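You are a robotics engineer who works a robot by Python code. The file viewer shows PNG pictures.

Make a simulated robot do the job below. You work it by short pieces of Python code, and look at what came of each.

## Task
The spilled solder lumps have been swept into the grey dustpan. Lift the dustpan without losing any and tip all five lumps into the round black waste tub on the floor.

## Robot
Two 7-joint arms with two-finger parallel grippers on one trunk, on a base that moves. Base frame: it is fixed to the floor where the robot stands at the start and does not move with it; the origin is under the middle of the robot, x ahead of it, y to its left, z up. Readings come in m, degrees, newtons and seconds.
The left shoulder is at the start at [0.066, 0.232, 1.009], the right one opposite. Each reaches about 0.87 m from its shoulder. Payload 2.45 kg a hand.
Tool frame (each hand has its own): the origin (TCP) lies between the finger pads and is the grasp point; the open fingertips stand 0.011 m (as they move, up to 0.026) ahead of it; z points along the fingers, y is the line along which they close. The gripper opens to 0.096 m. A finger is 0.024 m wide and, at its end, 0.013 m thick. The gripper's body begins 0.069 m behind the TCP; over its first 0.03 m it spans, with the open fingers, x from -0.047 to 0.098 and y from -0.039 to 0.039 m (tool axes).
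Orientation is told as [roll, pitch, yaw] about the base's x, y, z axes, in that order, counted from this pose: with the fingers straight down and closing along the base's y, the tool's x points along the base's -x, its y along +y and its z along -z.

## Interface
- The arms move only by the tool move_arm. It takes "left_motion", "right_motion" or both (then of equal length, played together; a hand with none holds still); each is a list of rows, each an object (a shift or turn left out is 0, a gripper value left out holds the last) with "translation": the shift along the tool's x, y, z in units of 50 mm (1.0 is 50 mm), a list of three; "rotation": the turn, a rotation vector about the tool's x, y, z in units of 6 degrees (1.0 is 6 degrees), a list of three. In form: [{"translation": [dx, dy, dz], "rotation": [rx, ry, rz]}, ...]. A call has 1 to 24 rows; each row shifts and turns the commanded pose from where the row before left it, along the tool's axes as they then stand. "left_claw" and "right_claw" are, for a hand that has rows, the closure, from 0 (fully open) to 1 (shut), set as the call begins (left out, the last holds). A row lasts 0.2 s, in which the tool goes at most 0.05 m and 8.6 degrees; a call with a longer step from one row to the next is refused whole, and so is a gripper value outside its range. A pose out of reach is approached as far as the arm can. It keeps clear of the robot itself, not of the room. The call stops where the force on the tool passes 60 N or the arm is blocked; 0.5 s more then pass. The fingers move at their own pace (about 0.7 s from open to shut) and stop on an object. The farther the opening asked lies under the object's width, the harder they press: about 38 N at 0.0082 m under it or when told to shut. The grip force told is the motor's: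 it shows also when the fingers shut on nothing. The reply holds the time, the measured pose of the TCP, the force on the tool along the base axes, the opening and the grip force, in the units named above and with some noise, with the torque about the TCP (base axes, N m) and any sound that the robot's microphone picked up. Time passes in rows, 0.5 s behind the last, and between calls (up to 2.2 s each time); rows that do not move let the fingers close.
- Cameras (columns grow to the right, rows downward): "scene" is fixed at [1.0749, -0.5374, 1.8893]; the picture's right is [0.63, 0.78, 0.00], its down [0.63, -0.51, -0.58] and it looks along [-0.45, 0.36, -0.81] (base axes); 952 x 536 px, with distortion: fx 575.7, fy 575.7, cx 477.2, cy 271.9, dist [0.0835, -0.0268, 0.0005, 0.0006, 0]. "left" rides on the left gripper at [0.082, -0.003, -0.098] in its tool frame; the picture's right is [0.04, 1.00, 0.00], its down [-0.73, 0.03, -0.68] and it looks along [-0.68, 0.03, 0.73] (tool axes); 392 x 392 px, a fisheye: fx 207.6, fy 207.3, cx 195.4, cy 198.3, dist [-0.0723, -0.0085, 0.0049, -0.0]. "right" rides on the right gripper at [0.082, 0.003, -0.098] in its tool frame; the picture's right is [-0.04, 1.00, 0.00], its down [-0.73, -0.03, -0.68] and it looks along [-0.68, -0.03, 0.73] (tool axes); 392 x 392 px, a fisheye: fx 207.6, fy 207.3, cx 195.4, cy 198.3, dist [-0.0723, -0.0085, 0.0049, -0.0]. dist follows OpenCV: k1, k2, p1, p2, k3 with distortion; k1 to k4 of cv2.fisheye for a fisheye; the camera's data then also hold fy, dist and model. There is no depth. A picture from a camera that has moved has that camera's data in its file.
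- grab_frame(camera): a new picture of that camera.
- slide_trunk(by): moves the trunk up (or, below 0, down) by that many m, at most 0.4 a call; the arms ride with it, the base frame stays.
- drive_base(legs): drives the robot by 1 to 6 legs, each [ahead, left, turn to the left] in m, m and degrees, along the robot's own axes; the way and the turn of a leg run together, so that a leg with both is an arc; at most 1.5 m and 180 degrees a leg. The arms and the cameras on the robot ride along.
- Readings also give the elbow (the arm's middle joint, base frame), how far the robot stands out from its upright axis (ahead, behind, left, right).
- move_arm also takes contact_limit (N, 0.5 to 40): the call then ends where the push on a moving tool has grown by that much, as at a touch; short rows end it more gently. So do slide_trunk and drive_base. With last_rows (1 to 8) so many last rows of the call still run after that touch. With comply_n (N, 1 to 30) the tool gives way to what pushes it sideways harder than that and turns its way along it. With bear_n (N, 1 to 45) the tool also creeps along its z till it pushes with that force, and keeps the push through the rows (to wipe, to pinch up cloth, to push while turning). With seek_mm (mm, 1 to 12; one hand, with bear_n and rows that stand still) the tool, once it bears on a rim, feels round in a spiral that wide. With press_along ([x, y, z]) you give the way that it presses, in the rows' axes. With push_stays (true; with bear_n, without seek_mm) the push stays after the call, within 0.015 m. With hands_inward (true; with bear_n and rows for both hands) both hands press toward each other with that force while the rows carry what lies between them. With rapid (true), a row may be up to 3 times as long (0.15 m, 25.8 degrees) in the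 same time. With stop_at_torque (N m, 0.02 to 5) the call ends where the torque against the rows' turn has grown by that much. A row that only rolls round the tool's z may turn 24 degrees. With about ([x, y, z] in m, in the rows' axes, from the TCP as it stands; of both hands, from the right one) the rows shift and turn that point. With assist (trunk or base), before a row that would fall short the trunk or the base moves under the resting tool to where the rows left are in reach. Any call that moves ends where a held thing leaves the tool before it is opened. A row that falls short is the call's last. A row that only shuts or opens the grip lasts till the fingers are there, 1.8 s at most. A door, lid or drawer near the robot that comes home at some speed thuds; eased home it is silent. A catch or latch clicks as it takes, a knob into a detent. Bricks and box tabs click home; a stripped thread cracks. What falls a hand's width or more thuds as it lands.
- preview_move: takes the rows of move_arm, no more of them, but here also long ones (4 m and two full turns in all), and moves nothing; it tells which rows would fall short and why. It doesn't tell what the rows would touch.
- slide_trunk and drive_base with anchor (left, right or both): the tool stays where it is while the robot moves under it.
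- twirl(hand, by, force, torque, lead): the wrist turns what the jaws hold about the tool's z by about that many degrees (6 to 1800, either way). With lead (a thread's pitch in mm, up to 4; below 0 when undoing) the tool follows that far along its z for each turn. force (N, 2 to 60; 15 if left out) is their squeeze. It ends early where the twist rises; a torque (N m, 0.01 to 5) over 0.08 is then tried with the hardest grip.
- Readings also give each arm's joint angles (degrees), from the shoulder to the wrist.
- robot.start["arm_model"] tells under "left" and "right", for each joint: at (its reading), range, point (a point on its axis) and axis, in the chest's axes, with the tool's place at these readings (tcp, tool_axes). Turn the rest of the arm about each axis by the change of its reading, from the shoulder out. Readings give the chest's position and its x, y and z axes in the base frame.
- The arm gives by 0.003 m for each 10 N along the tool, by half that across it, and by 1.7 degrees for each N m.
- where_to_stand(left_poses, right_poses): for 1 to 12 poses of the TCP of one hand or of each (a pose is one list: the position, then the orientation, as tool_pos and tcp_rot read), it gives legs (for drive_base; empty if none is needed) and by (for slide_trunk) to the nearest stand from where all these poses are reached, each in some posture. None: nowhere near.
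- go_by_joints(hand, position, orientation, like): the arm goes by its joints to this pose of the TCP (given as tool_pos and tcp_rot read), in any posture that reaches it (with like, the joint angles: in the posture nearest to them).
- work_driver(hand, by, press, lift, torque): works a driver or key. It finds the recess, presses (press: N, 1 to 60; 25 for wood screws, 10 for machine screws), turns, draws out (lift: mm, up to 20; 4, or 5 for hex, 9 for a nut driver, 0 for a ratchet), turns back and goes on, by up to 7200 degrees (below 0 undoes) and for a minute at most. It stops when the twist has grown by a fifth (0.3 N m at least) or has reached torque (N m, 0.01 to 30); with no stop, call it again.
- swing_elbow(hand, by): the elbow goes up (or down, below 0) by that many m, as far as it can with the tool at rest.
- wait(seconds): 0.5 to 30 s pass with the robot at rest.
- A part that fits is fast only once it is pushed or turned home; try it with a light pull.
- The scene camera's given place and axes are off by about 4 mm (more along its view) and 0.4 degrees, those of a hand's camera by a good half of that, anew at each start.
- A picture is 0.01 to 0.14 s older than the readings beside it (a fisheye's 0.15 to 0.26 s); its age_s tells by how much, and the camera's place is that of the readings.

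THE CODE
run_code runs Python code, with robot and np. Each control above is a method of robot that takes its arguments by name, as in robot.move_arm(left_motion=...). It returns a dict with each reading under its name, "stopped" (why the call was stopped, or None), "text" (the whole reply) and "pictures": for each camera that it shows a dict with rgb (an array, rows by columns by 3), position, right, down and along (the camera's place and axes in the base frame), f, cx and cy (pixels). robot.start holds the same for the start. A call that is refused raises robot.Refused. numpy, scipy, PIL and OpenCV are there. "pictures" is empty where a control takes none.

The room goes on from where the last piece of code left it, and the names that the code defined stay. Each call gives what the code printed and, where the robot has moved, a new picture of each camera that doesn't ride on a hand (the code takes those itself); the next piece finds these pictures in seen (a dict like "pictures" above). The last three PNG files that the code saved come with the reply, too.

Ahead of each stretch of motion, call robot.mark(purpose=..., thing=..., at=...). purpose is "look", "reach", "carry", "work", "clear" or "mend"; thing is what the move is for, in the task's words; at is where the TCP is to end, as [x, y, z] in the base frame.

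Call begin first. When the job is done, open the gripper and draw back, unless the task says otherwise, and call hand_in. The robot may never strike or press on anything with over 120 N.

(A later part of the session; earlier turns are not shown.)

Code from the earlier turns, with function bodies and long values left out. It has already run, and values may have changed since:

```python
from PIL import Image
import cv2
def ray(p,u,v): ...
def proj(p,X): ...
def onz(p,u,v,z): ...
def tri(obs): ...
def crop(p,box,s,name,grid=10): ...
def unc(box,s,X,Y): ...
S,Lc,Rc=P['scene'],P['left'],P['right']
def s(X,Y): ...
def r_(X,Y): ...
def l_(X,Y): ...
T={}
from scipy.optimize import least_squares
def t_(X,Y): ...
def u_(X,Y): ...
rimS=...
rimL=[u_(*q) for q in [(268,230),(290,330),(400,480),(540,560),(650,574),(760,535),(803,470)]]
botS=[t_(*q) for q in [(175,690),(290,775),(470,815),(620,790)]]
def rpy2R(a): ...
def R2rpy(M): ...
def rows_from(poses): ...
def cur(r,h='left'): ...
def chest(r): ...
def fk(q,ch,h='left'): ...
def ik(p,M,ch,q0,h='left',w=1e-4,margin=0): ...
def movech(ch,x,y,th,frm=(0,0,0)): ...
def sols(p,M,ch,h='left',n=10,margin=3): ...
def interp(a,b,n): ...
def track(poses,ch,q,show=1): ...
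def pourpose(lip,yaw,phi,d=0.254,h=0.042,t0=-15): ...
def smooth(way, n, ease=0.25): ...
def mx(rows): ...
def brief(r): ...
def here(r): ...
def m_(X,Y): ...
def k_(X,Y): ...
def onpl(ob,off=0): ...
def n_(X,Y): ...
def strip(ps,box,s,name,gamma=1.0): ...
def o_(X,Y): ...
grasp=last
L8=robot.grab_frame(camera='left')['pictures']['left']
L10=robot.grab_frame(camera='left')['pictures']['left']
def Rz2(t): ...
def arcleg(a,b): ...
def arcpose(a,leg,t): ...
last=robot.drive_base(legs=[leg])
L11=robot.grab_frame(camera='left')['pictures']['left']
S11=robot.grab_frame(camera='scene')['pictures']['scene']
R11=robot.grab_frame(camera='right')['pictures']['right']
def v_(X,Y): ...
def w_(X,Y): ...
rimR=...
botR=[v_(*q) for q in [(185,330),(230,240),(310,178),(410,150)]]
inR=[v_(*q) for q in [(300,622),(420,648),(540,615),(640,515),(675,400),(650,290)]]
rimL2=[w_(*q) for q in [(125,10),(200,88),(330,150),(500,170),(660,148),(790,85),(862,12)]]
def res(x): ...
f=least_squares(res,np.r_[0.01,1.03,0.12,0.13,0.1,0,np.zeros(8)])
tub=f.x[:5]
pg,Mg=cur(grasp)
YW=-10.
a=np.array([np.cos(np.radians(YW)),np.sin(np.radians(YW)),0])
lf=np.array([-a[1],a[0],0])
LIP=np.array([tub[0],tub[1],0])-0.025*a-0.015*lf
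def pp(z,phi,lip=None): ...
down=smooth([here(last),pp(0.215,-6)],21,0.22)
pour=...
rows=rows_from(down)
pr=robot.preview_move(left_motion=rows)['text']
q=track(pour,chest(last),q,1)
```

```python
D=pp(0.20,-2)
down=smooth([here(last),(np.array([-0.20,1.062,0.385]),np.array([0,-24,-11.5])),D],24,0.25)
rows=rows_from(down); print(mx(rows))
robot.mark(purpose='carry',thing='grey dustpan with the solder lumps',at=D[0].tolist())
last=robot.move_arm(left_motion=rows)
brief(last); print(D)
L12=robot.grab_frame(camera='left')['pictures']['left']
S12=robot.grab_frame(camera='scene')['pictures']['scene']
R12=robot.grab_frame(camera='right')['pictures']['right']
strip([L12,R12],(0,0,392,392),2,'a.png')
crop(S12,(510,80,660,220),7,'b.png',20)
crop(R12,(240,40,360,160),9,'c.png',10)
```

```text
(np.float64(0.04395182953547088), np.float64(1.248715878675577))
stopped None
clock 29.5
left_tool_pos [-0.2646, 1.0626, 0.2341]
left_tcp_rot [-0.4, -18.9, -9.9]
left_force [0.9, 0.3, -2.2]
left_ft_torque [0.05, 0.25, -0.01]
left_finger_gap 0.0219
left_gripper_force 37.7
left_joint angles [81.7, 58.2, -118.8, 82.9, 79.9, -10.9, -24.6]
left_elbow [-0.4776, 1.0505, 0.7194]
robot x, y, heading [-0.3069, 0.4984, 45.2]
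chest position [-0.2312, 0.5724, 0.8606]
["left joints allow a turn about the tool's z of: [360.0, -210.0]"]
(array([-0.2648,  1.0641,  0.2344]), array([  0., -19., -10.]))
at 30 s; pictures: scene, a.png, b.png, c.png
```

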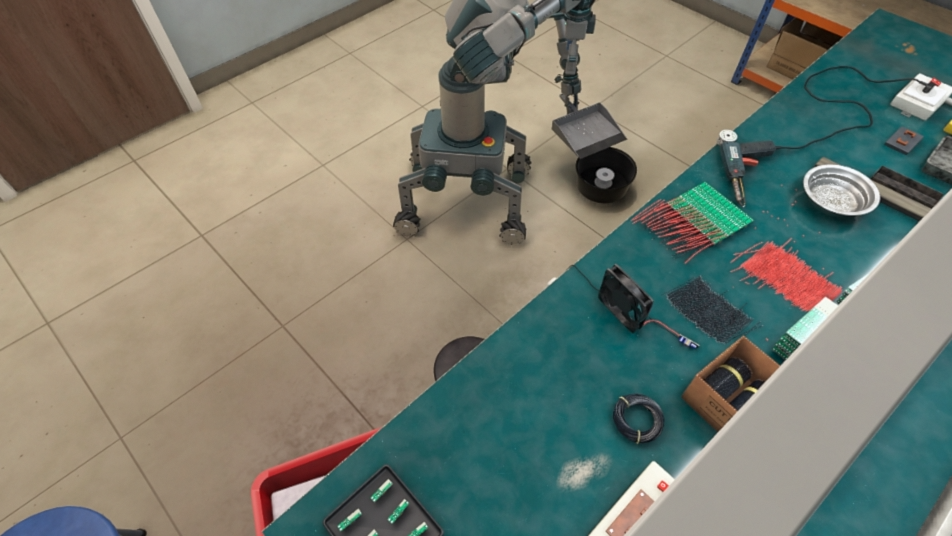

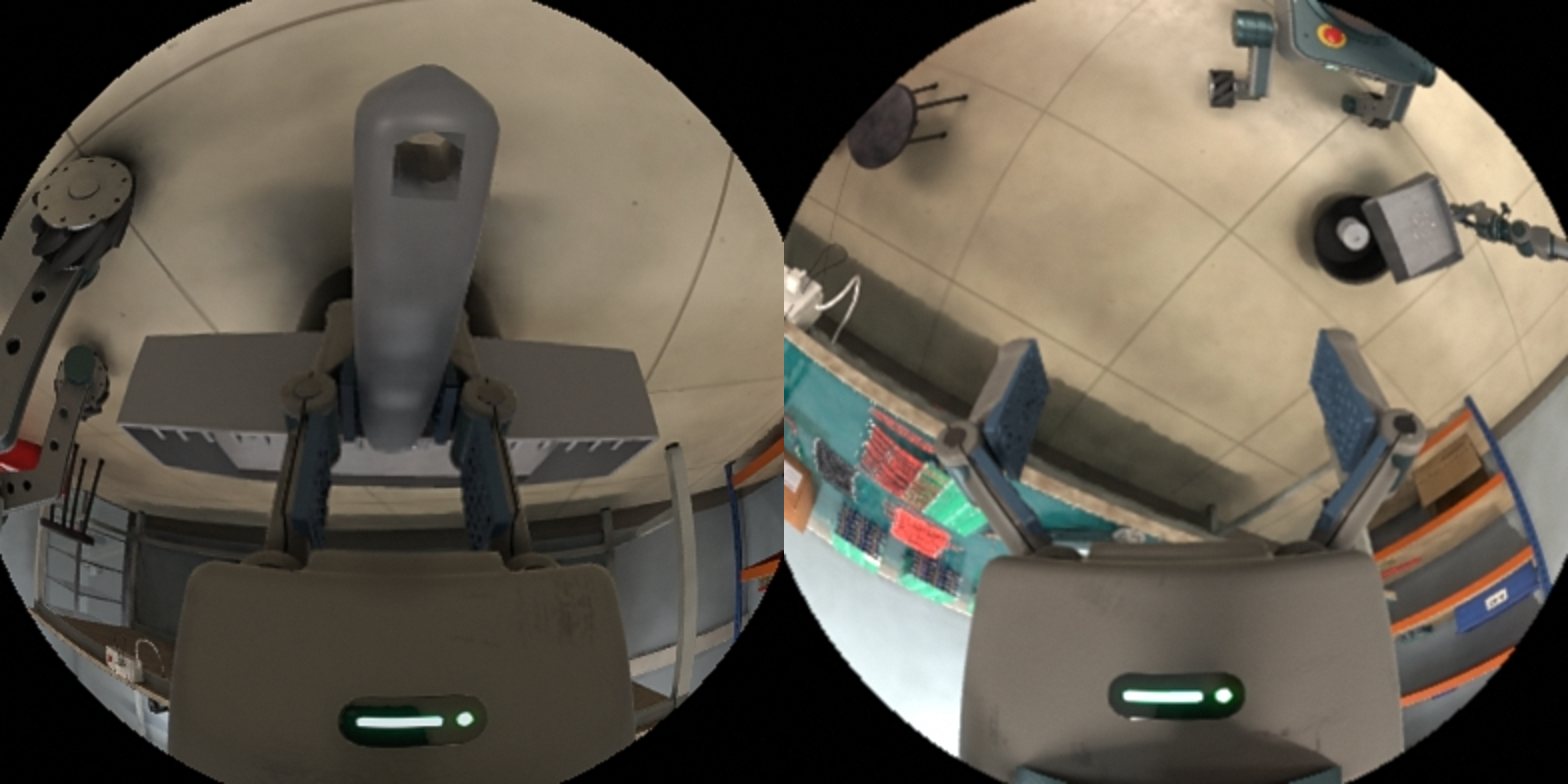

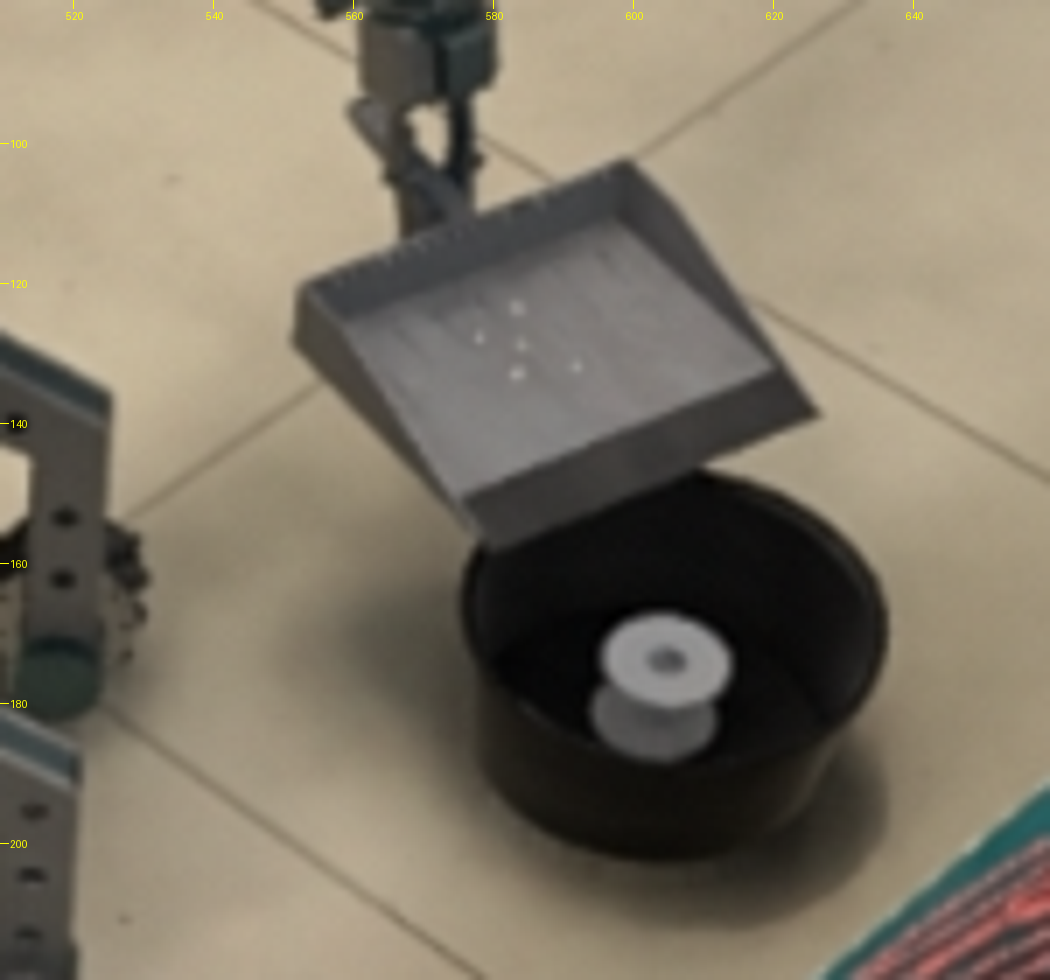

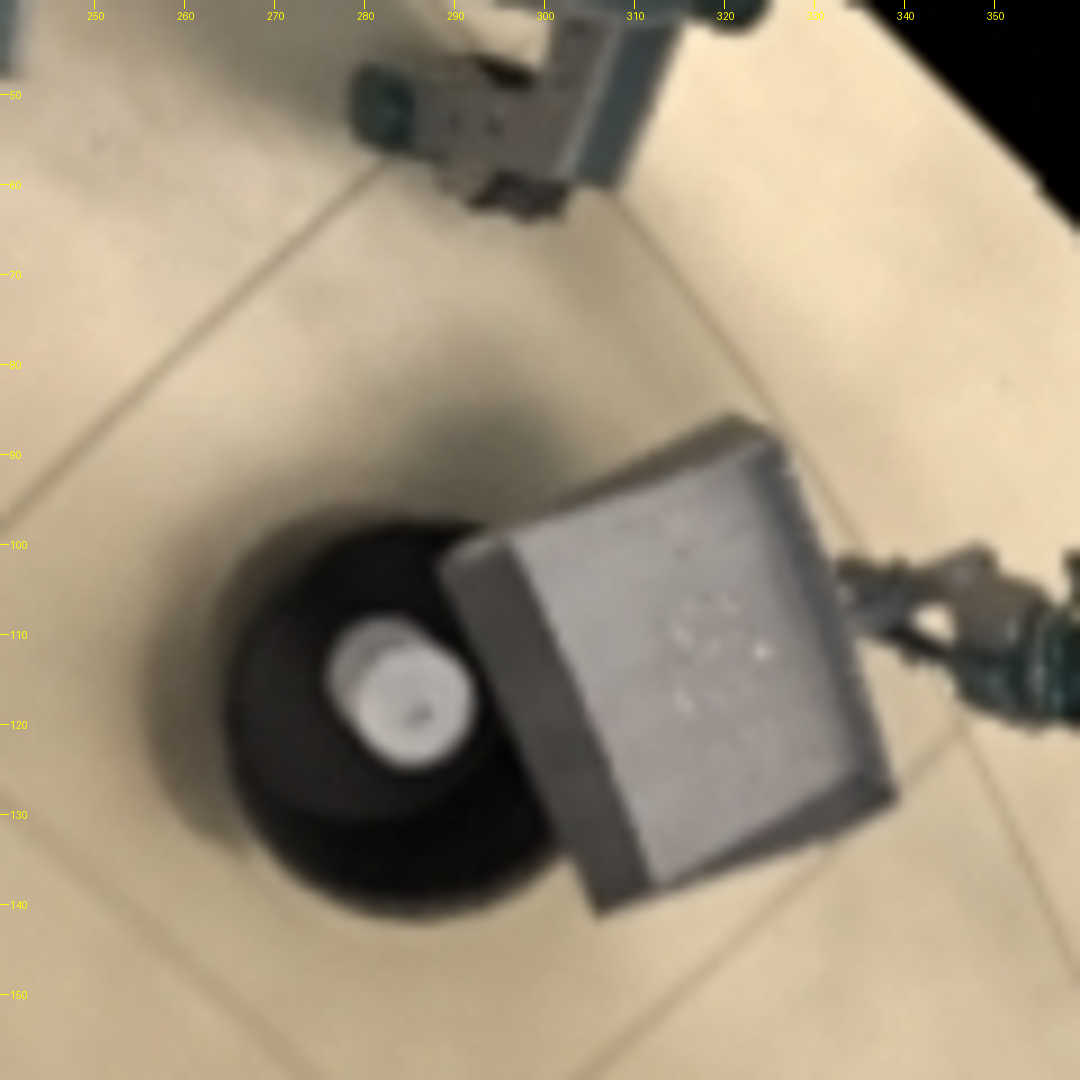

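```python
dS=f.x[6:8]
def sc(X,Y): return (S12,)+tuple(np.array(unc((510,80),7,X,Y))-dS)
def rc(X,Y): return (R12,)+unc((240,40),9,X,Y)
A=tri([sc(492,552),rc(438,570)]);B=tri([sc(823,413),rc(597,920)])
print(A,B,(A[0]+B[0])/2,LIP)
from PIL import ImageDraw
im=Image.fromarray(L12['rgb']).resize((1176,1176),Image.BICUBIC); d=ImageDraw.Draw(im)
for r_0,z,c in [(tub[3],tub[2],'red'),(tub[4],0,'cyan')]:
    for t in np.linspace(0,2*np.pi,60):
        u,v=(proj(L12,[tub[0]+r_0*np.cos(t),tub[1]+r_0*np.sin(t),z])+.5)*3; d.ellipse([u-1.5,v-1.5,u+1.5,v+1.5],fill=c)
im.crop((300,300,900,800)).resize((1200,1000)).save('a.png')
```

```text
(array([-0.0399,  0.903 ,  0.1969]), [0.0004, 0.0004]) (array([0.0009, 1.1392, 0.1957]), [0.0023, 0.0023]) [-0.0195  1.0211  0.1963] [-0.0212  1.0212  0.    ]
at 30 s; pictures: a.png
```

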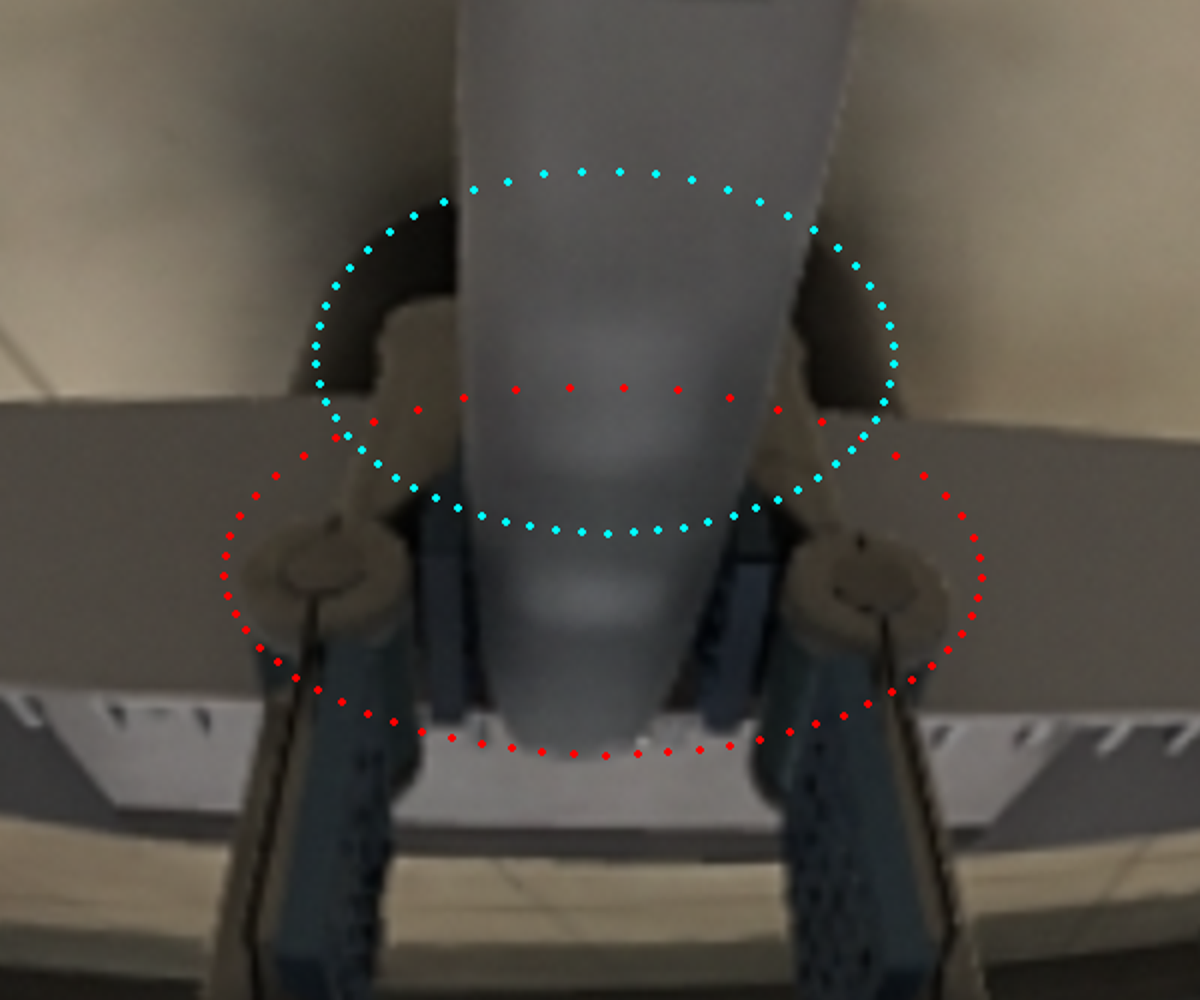

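```python
v=np.r_[0.5,np.ones(21),0.7,0.35]; ph=-2+57*np.r_[0,np.cumsum(v)]/v.sum()
def zl(p): t=np.clip((p+2)/18,0,1); return 0.20-0.07*np.sin(t*np.pi/2)
pour=[(p,rpy2R(r)) for p,r in [pp(zl(x),x) for x in ph]]
rows=rows_from(pour); print(mx(rows)); pr=robot.preview_move(left_motion=rows)['text']; print(pr)
assert 'every row' in pr
robot.mark(purpose='work',thing='tip the solder lumps from the dustpan into the black waste tub',at=pour[-1][0].tolist())
last=robot.move_arm(left_motion=rows)
brief(last)
L13=robot.grab_frame(camera='left')['pictures']['left']
S13=robot.grab_frame(camera='scene')['pictures']['scene']
R13=robot.grab_frame(camera='right')['pictures']['right']
crop(L13,(0,0,392,392),3,'a.png',20)
crop(S13,(530,70,680,220),7,'b.png',20)
crop(R13,(240,60,360,180),9,'c.png',10)
```

```text
(np.float64(0.011016431039798165), np.float64(2.5277161862527837))
every row is in reach
stopped None
clock 35.4
left_tool_pos [-0.1261, 1.0386, 0.3551]
left_tcp_rot [-0.2, 37.8, -10.1]
left_force [0.5, 1.4, -3.0]
left_ft_torque [0.04, 0.07, -0.01]
left_finger_gap 0.0219
left_gripper_force 38.1
left_joint angles [97.8, 23.0, -115.2, 71.1, 79.6, -90.1, 1.2]
left_elbow [-0.2539, 1.0314, 0.721]
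robot x, y, heading [-0.3069, 0.4984, 45.2]
chest position [-0.2287, 0.5735, 0.8611]
["left joints allow a turn about the tool's z of: [170.0, -170.0]", 'heard: thud, thud, thud']
at 35 s; pictures: scene, a.png, b.png, c.png
```

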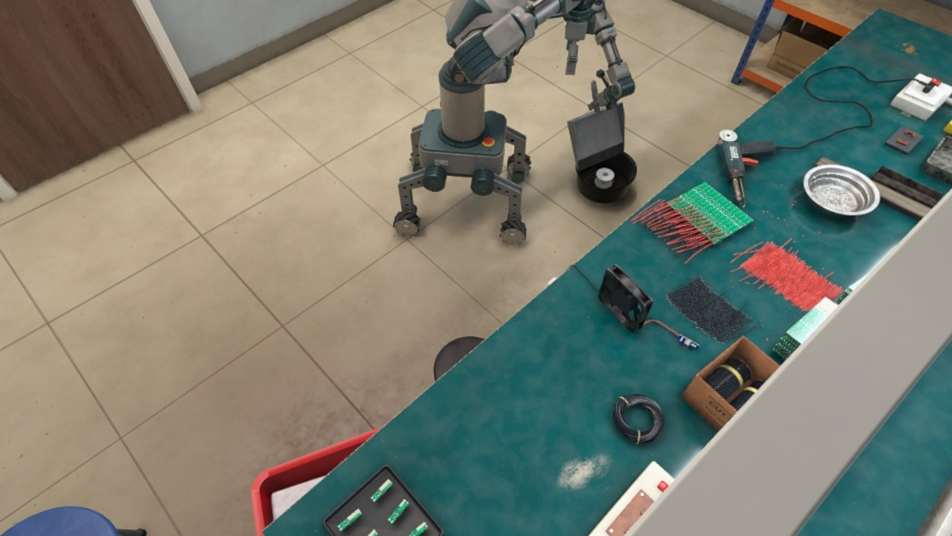

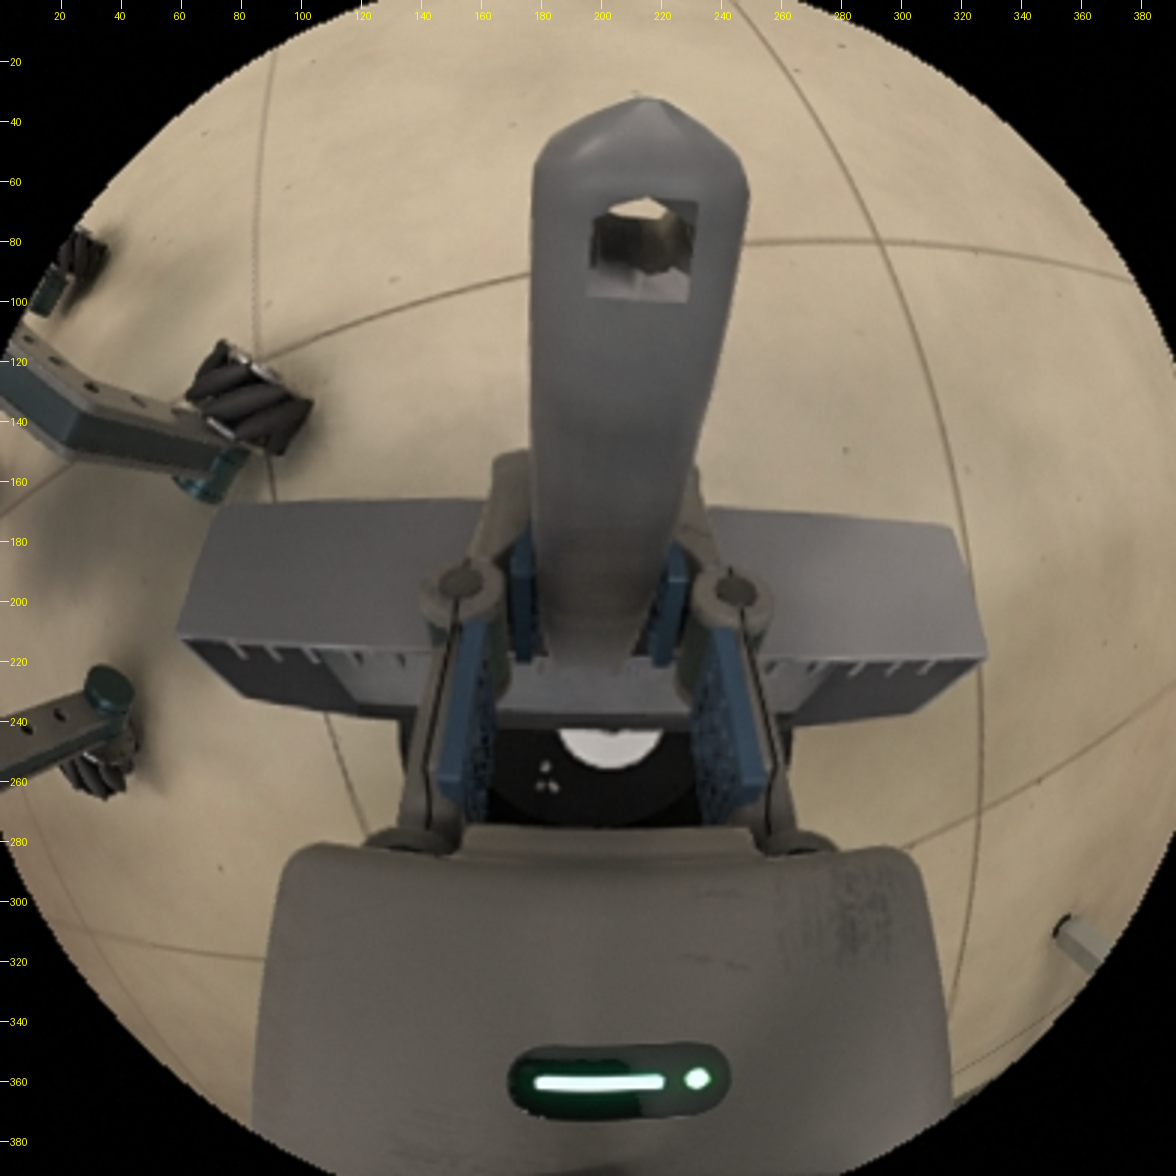

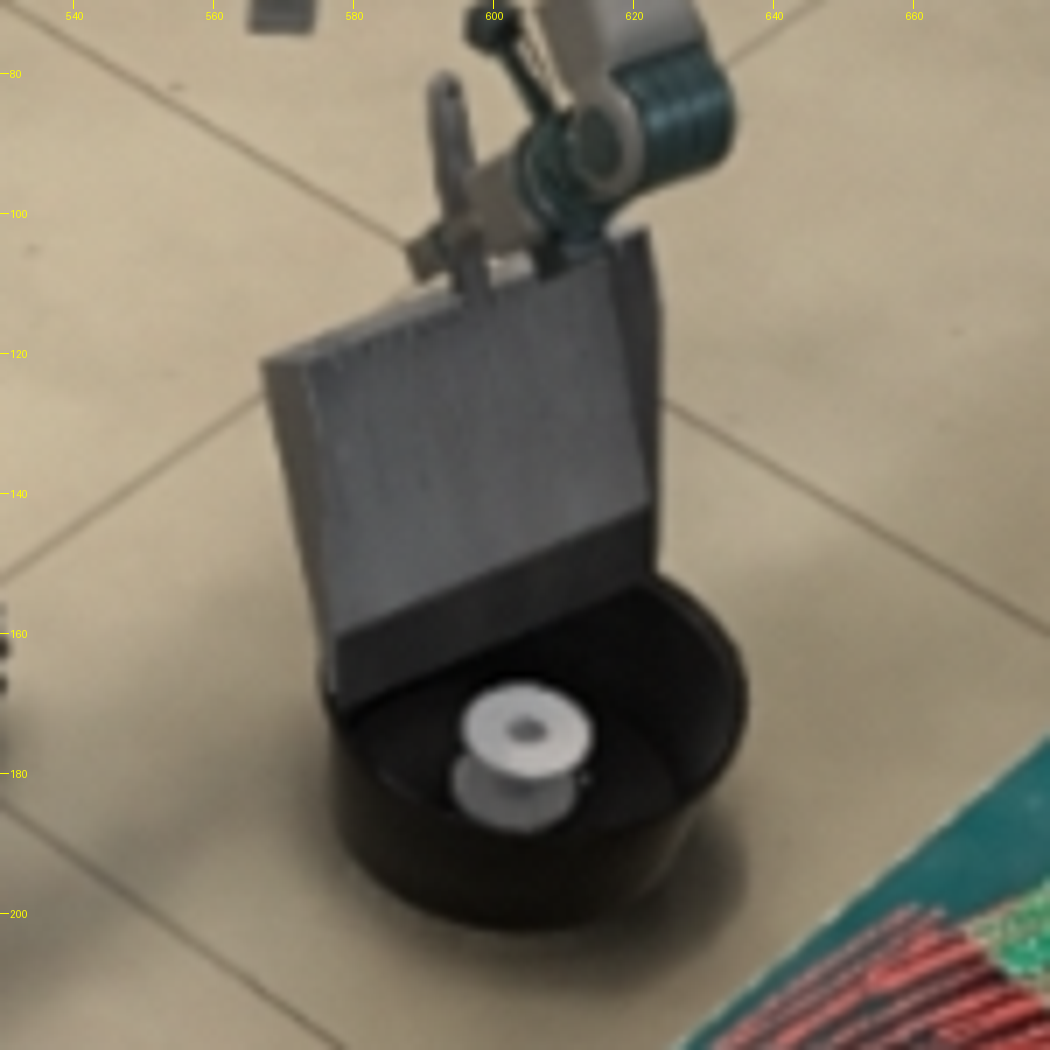

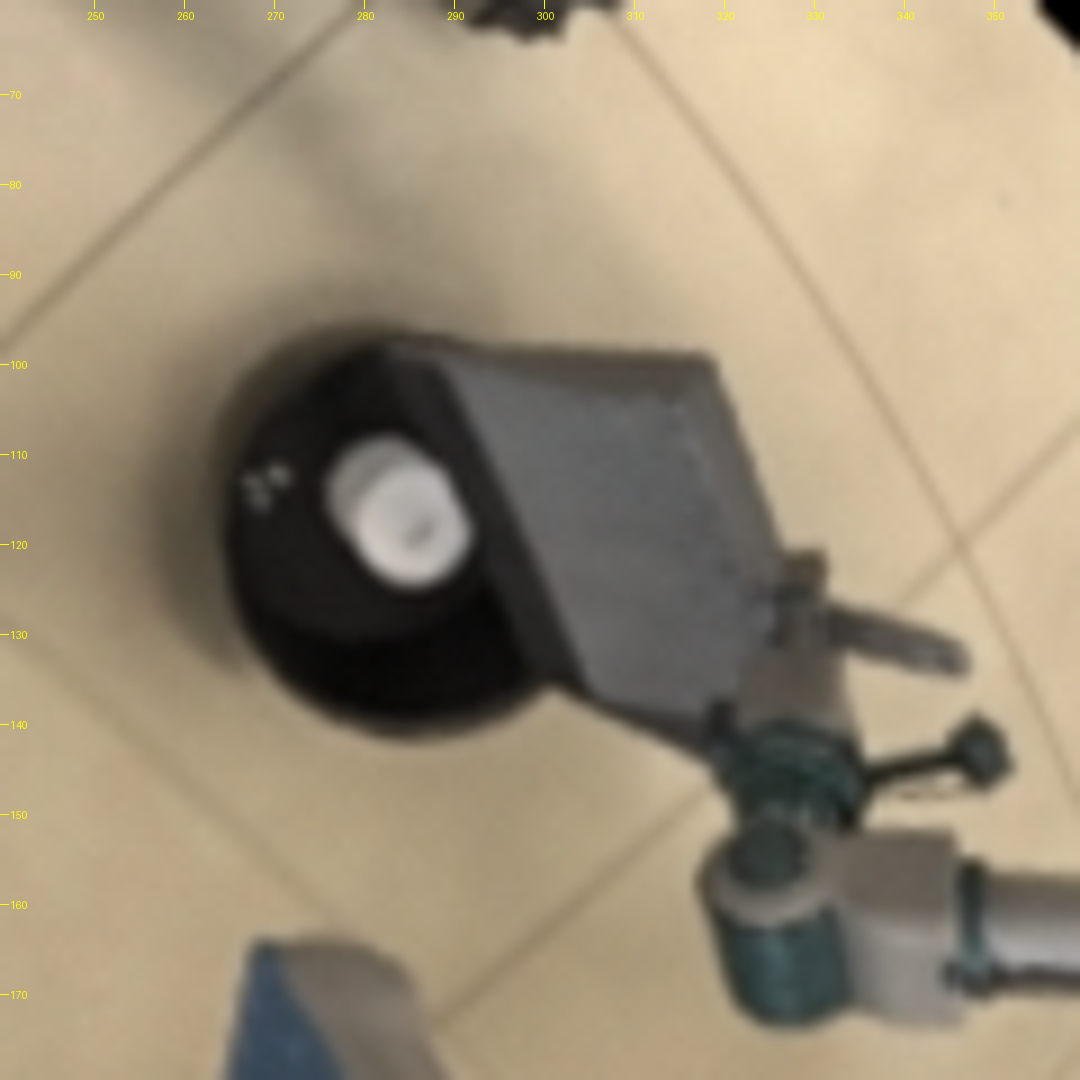

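```python
def avg(c,n=8):
    ps=[robot.grab_frame(camera=c)['pictures'][c] for _ in range(n)]
    p=dict(ps[-1]); p['rgb']=np.mean([q['rgb'] for q in ps],0).round().astype(np.uint8); return p
Sa,La,Ra=avg('scene'),avg('left'),avg('right')
strip([S12,Sa],(570,140,642,208),13,'a.png',0.55)
strip([La],(150,205,250,285),13,'b.png',0.6)
strip([R12,Ra],(258,90,312,145),16,'c.png',0.6)
print(onz(Sa,613-dS[0],181-dS[1],0.005))
```

```text
[0.0303 1.0788 0.005 ]
at 35 s; pictures: a.png, b.png, c.png
```

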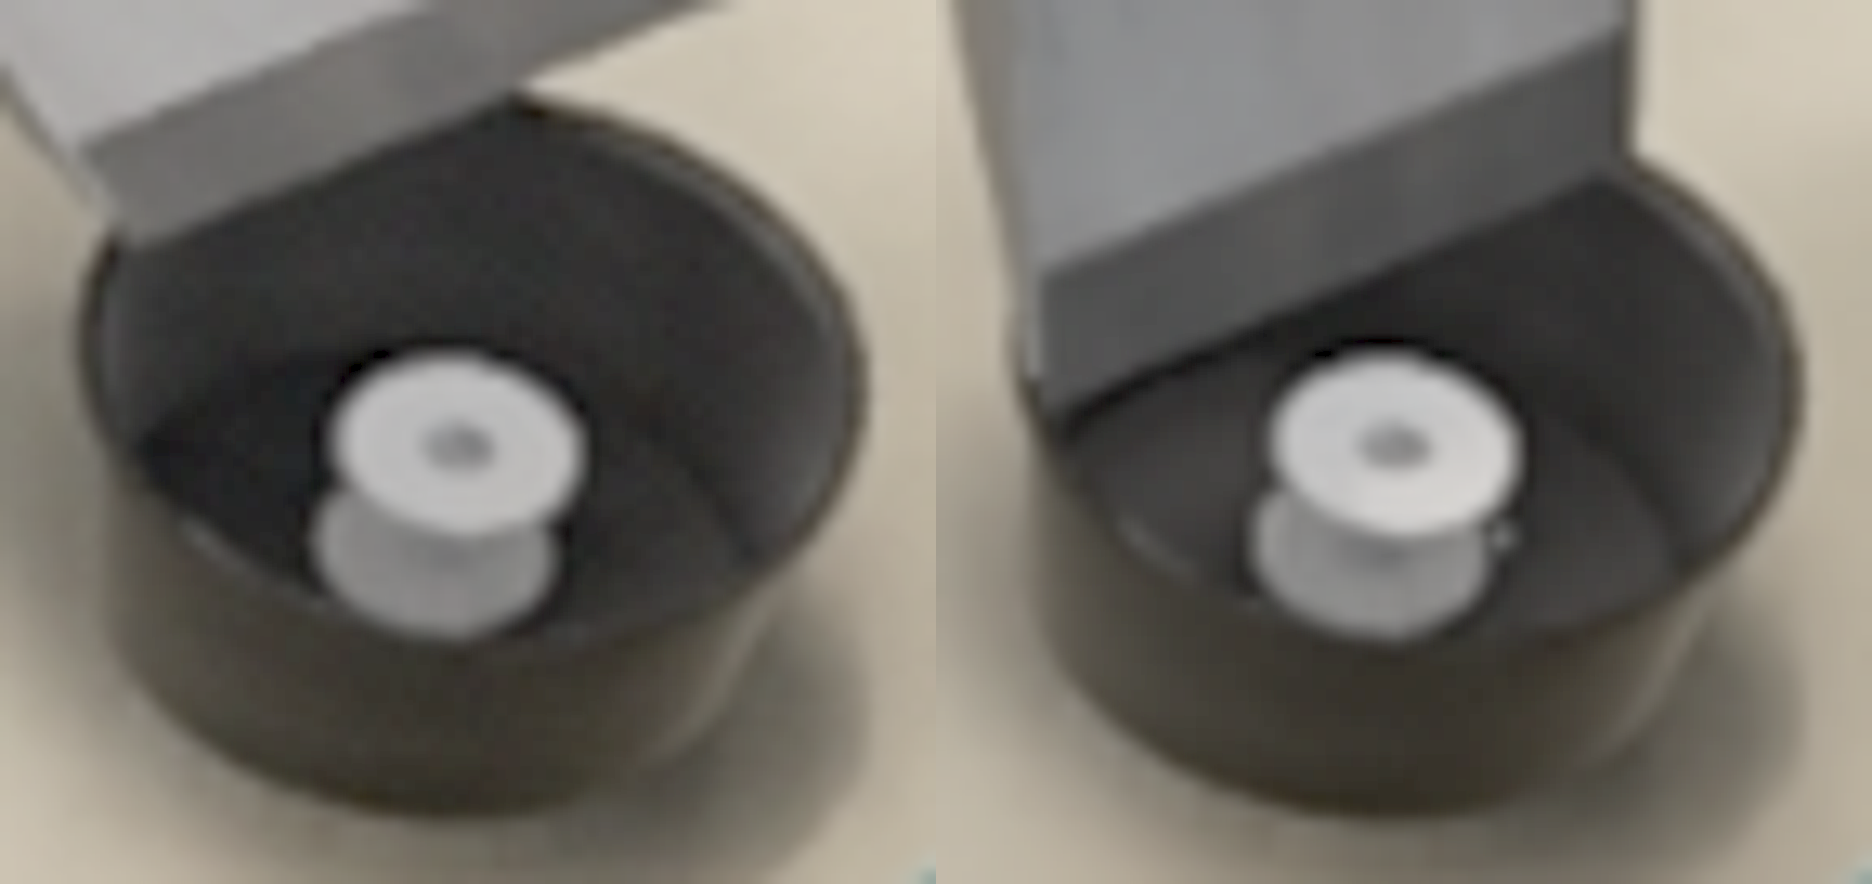

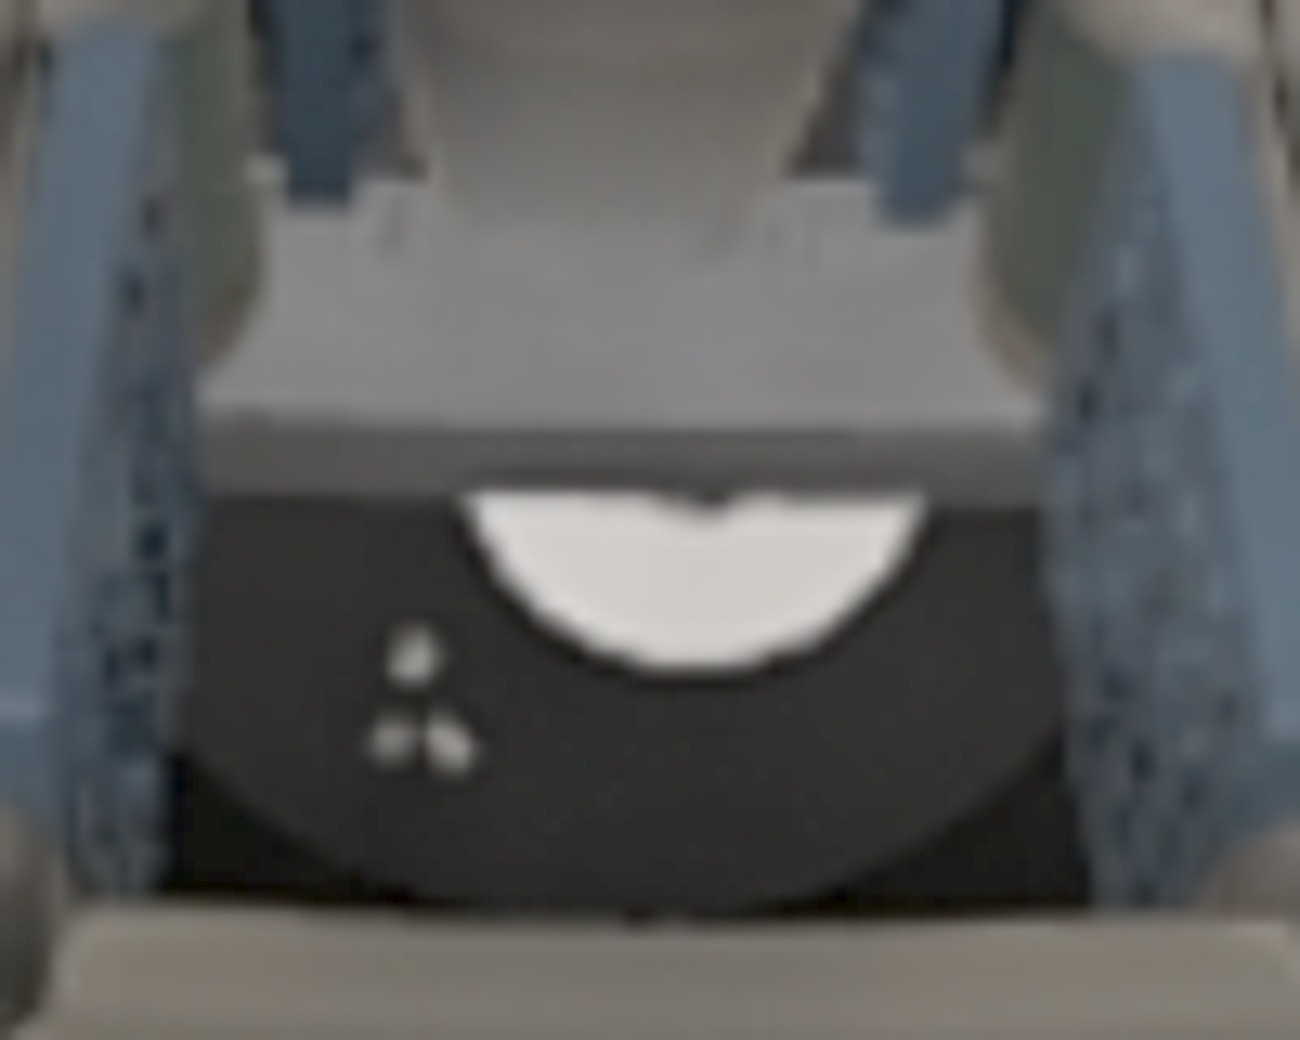

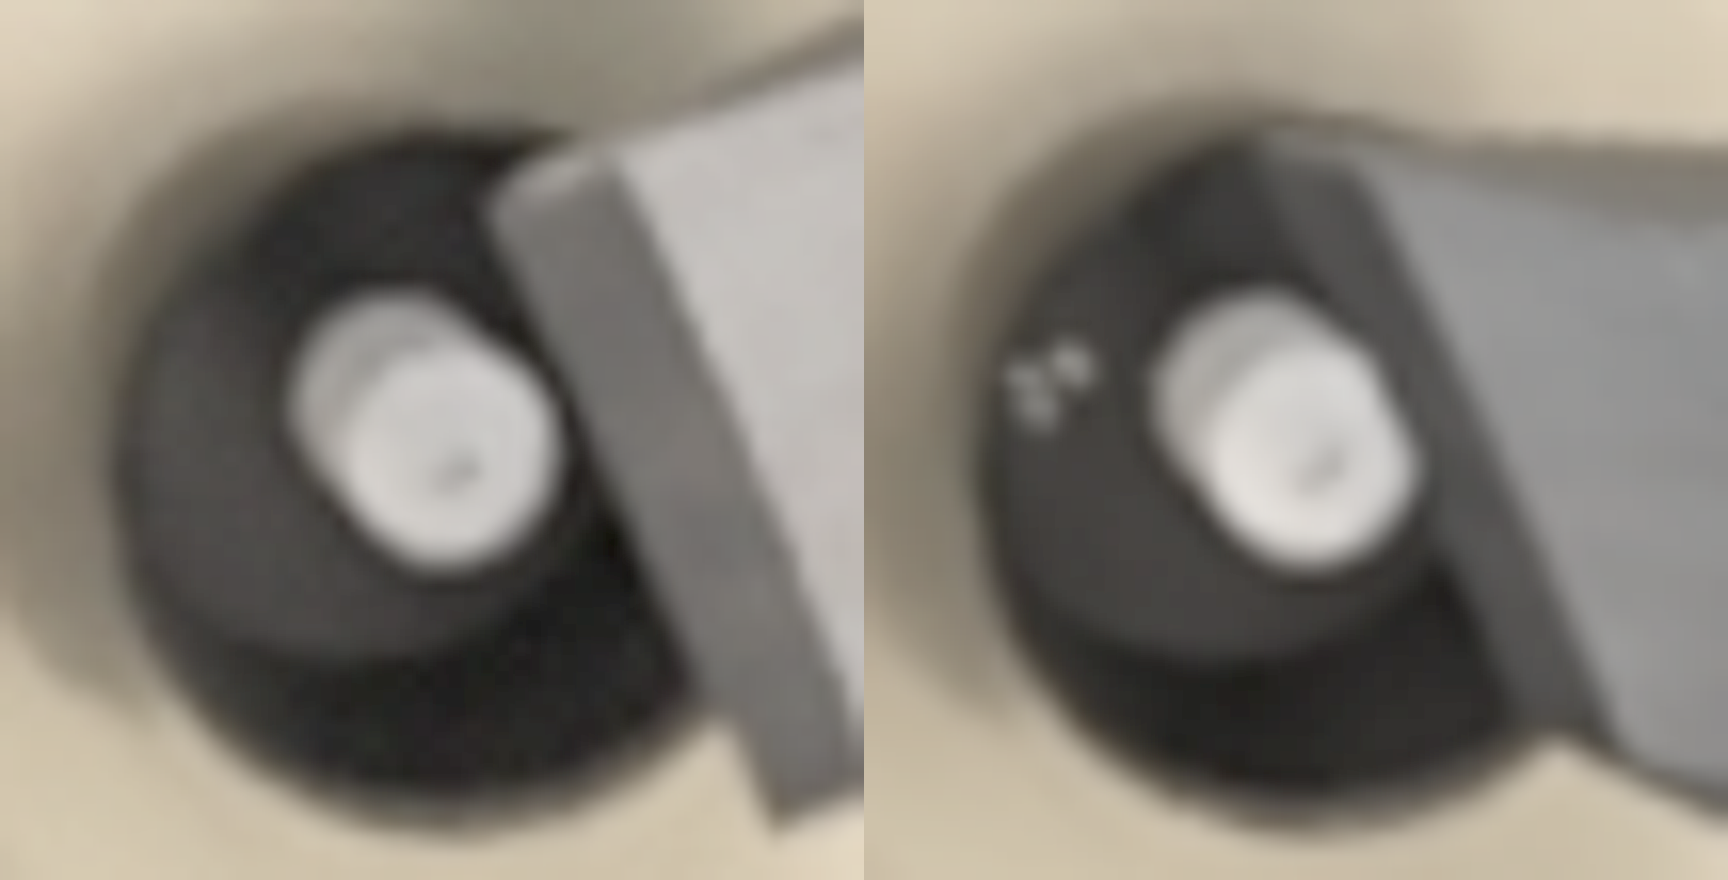

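```python
def projN(p,X):
    d=X-p['position']; c=np.stack([d@p['right'],d@p['down'],d@p['along']],-1)
    if p['model']=='fisheye':
        r=np.hypot(c[...,0],c[...,1]); th=np.arctan2(r,c[...,2]); k=p['dist']
        td=th*(1+k[0]*th**2+k[1]*th**4+k[2]*th**6+k[3]*th**8)
        return np.stack([p['cx']+p['f']*td*c[...,0]/r,p['cy']+p['fy']*td*c[...,1]/r],-1)
    K=np.array([[p['f'],0,p['cx']],[0,p['fy'],p['cy']],[0,0,1.]])
    return cv2.projectPoints(c.reshape(-1,3),np.zeros(3),np.zeros(3),K,np.array(p['dist']))[0].reshape(X.shape[:-1]+(2,))
def ortho(p,off=(0,0),z=0.006,h=0.15,n=600,g=0.55):
    xs=np.linspace(-h,h,n); X,Y=np.meshgrid(tub[0]+xs,tub[1]-xs)
    uv=(projN(p,np.stack([X,Y,np.full_like(X,z)],-1))+off).astype(np.float32)
    a_=cv2.remap(p['rgb'],uv[...,0],uv[...,1],cv2.INTER_CUBIC)
    return (255*(a_/255.)**g).astype(np.uint8)
Image.fromarray(np.hstack([ortho(Sa,dS),ortho(La),ortho(Ra)])).save('a.png')
strip([L12,L13,La],(185,262,215,288),20,'b.png',0.6)
def hp(p): g=cv2.cvtColor(p['rgb'],cv2.COLOR_RGB2GRAY).astype(np.float32); return np.log(g+10)-np.log(cv2.GaussianBlur(g,(0,0),3)+10)
def vis(x): return {'rgb':np.repeat(np.clip(128+x*900,0,255).astype(np.uint8)[...,None],3,2)}
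strip([vis(hp(R12)),vis(hp(Ra))],(190,55,330,185),7,'c.png')
```

```text
at 35 s; pictures: a.png, b.png, c.png
```

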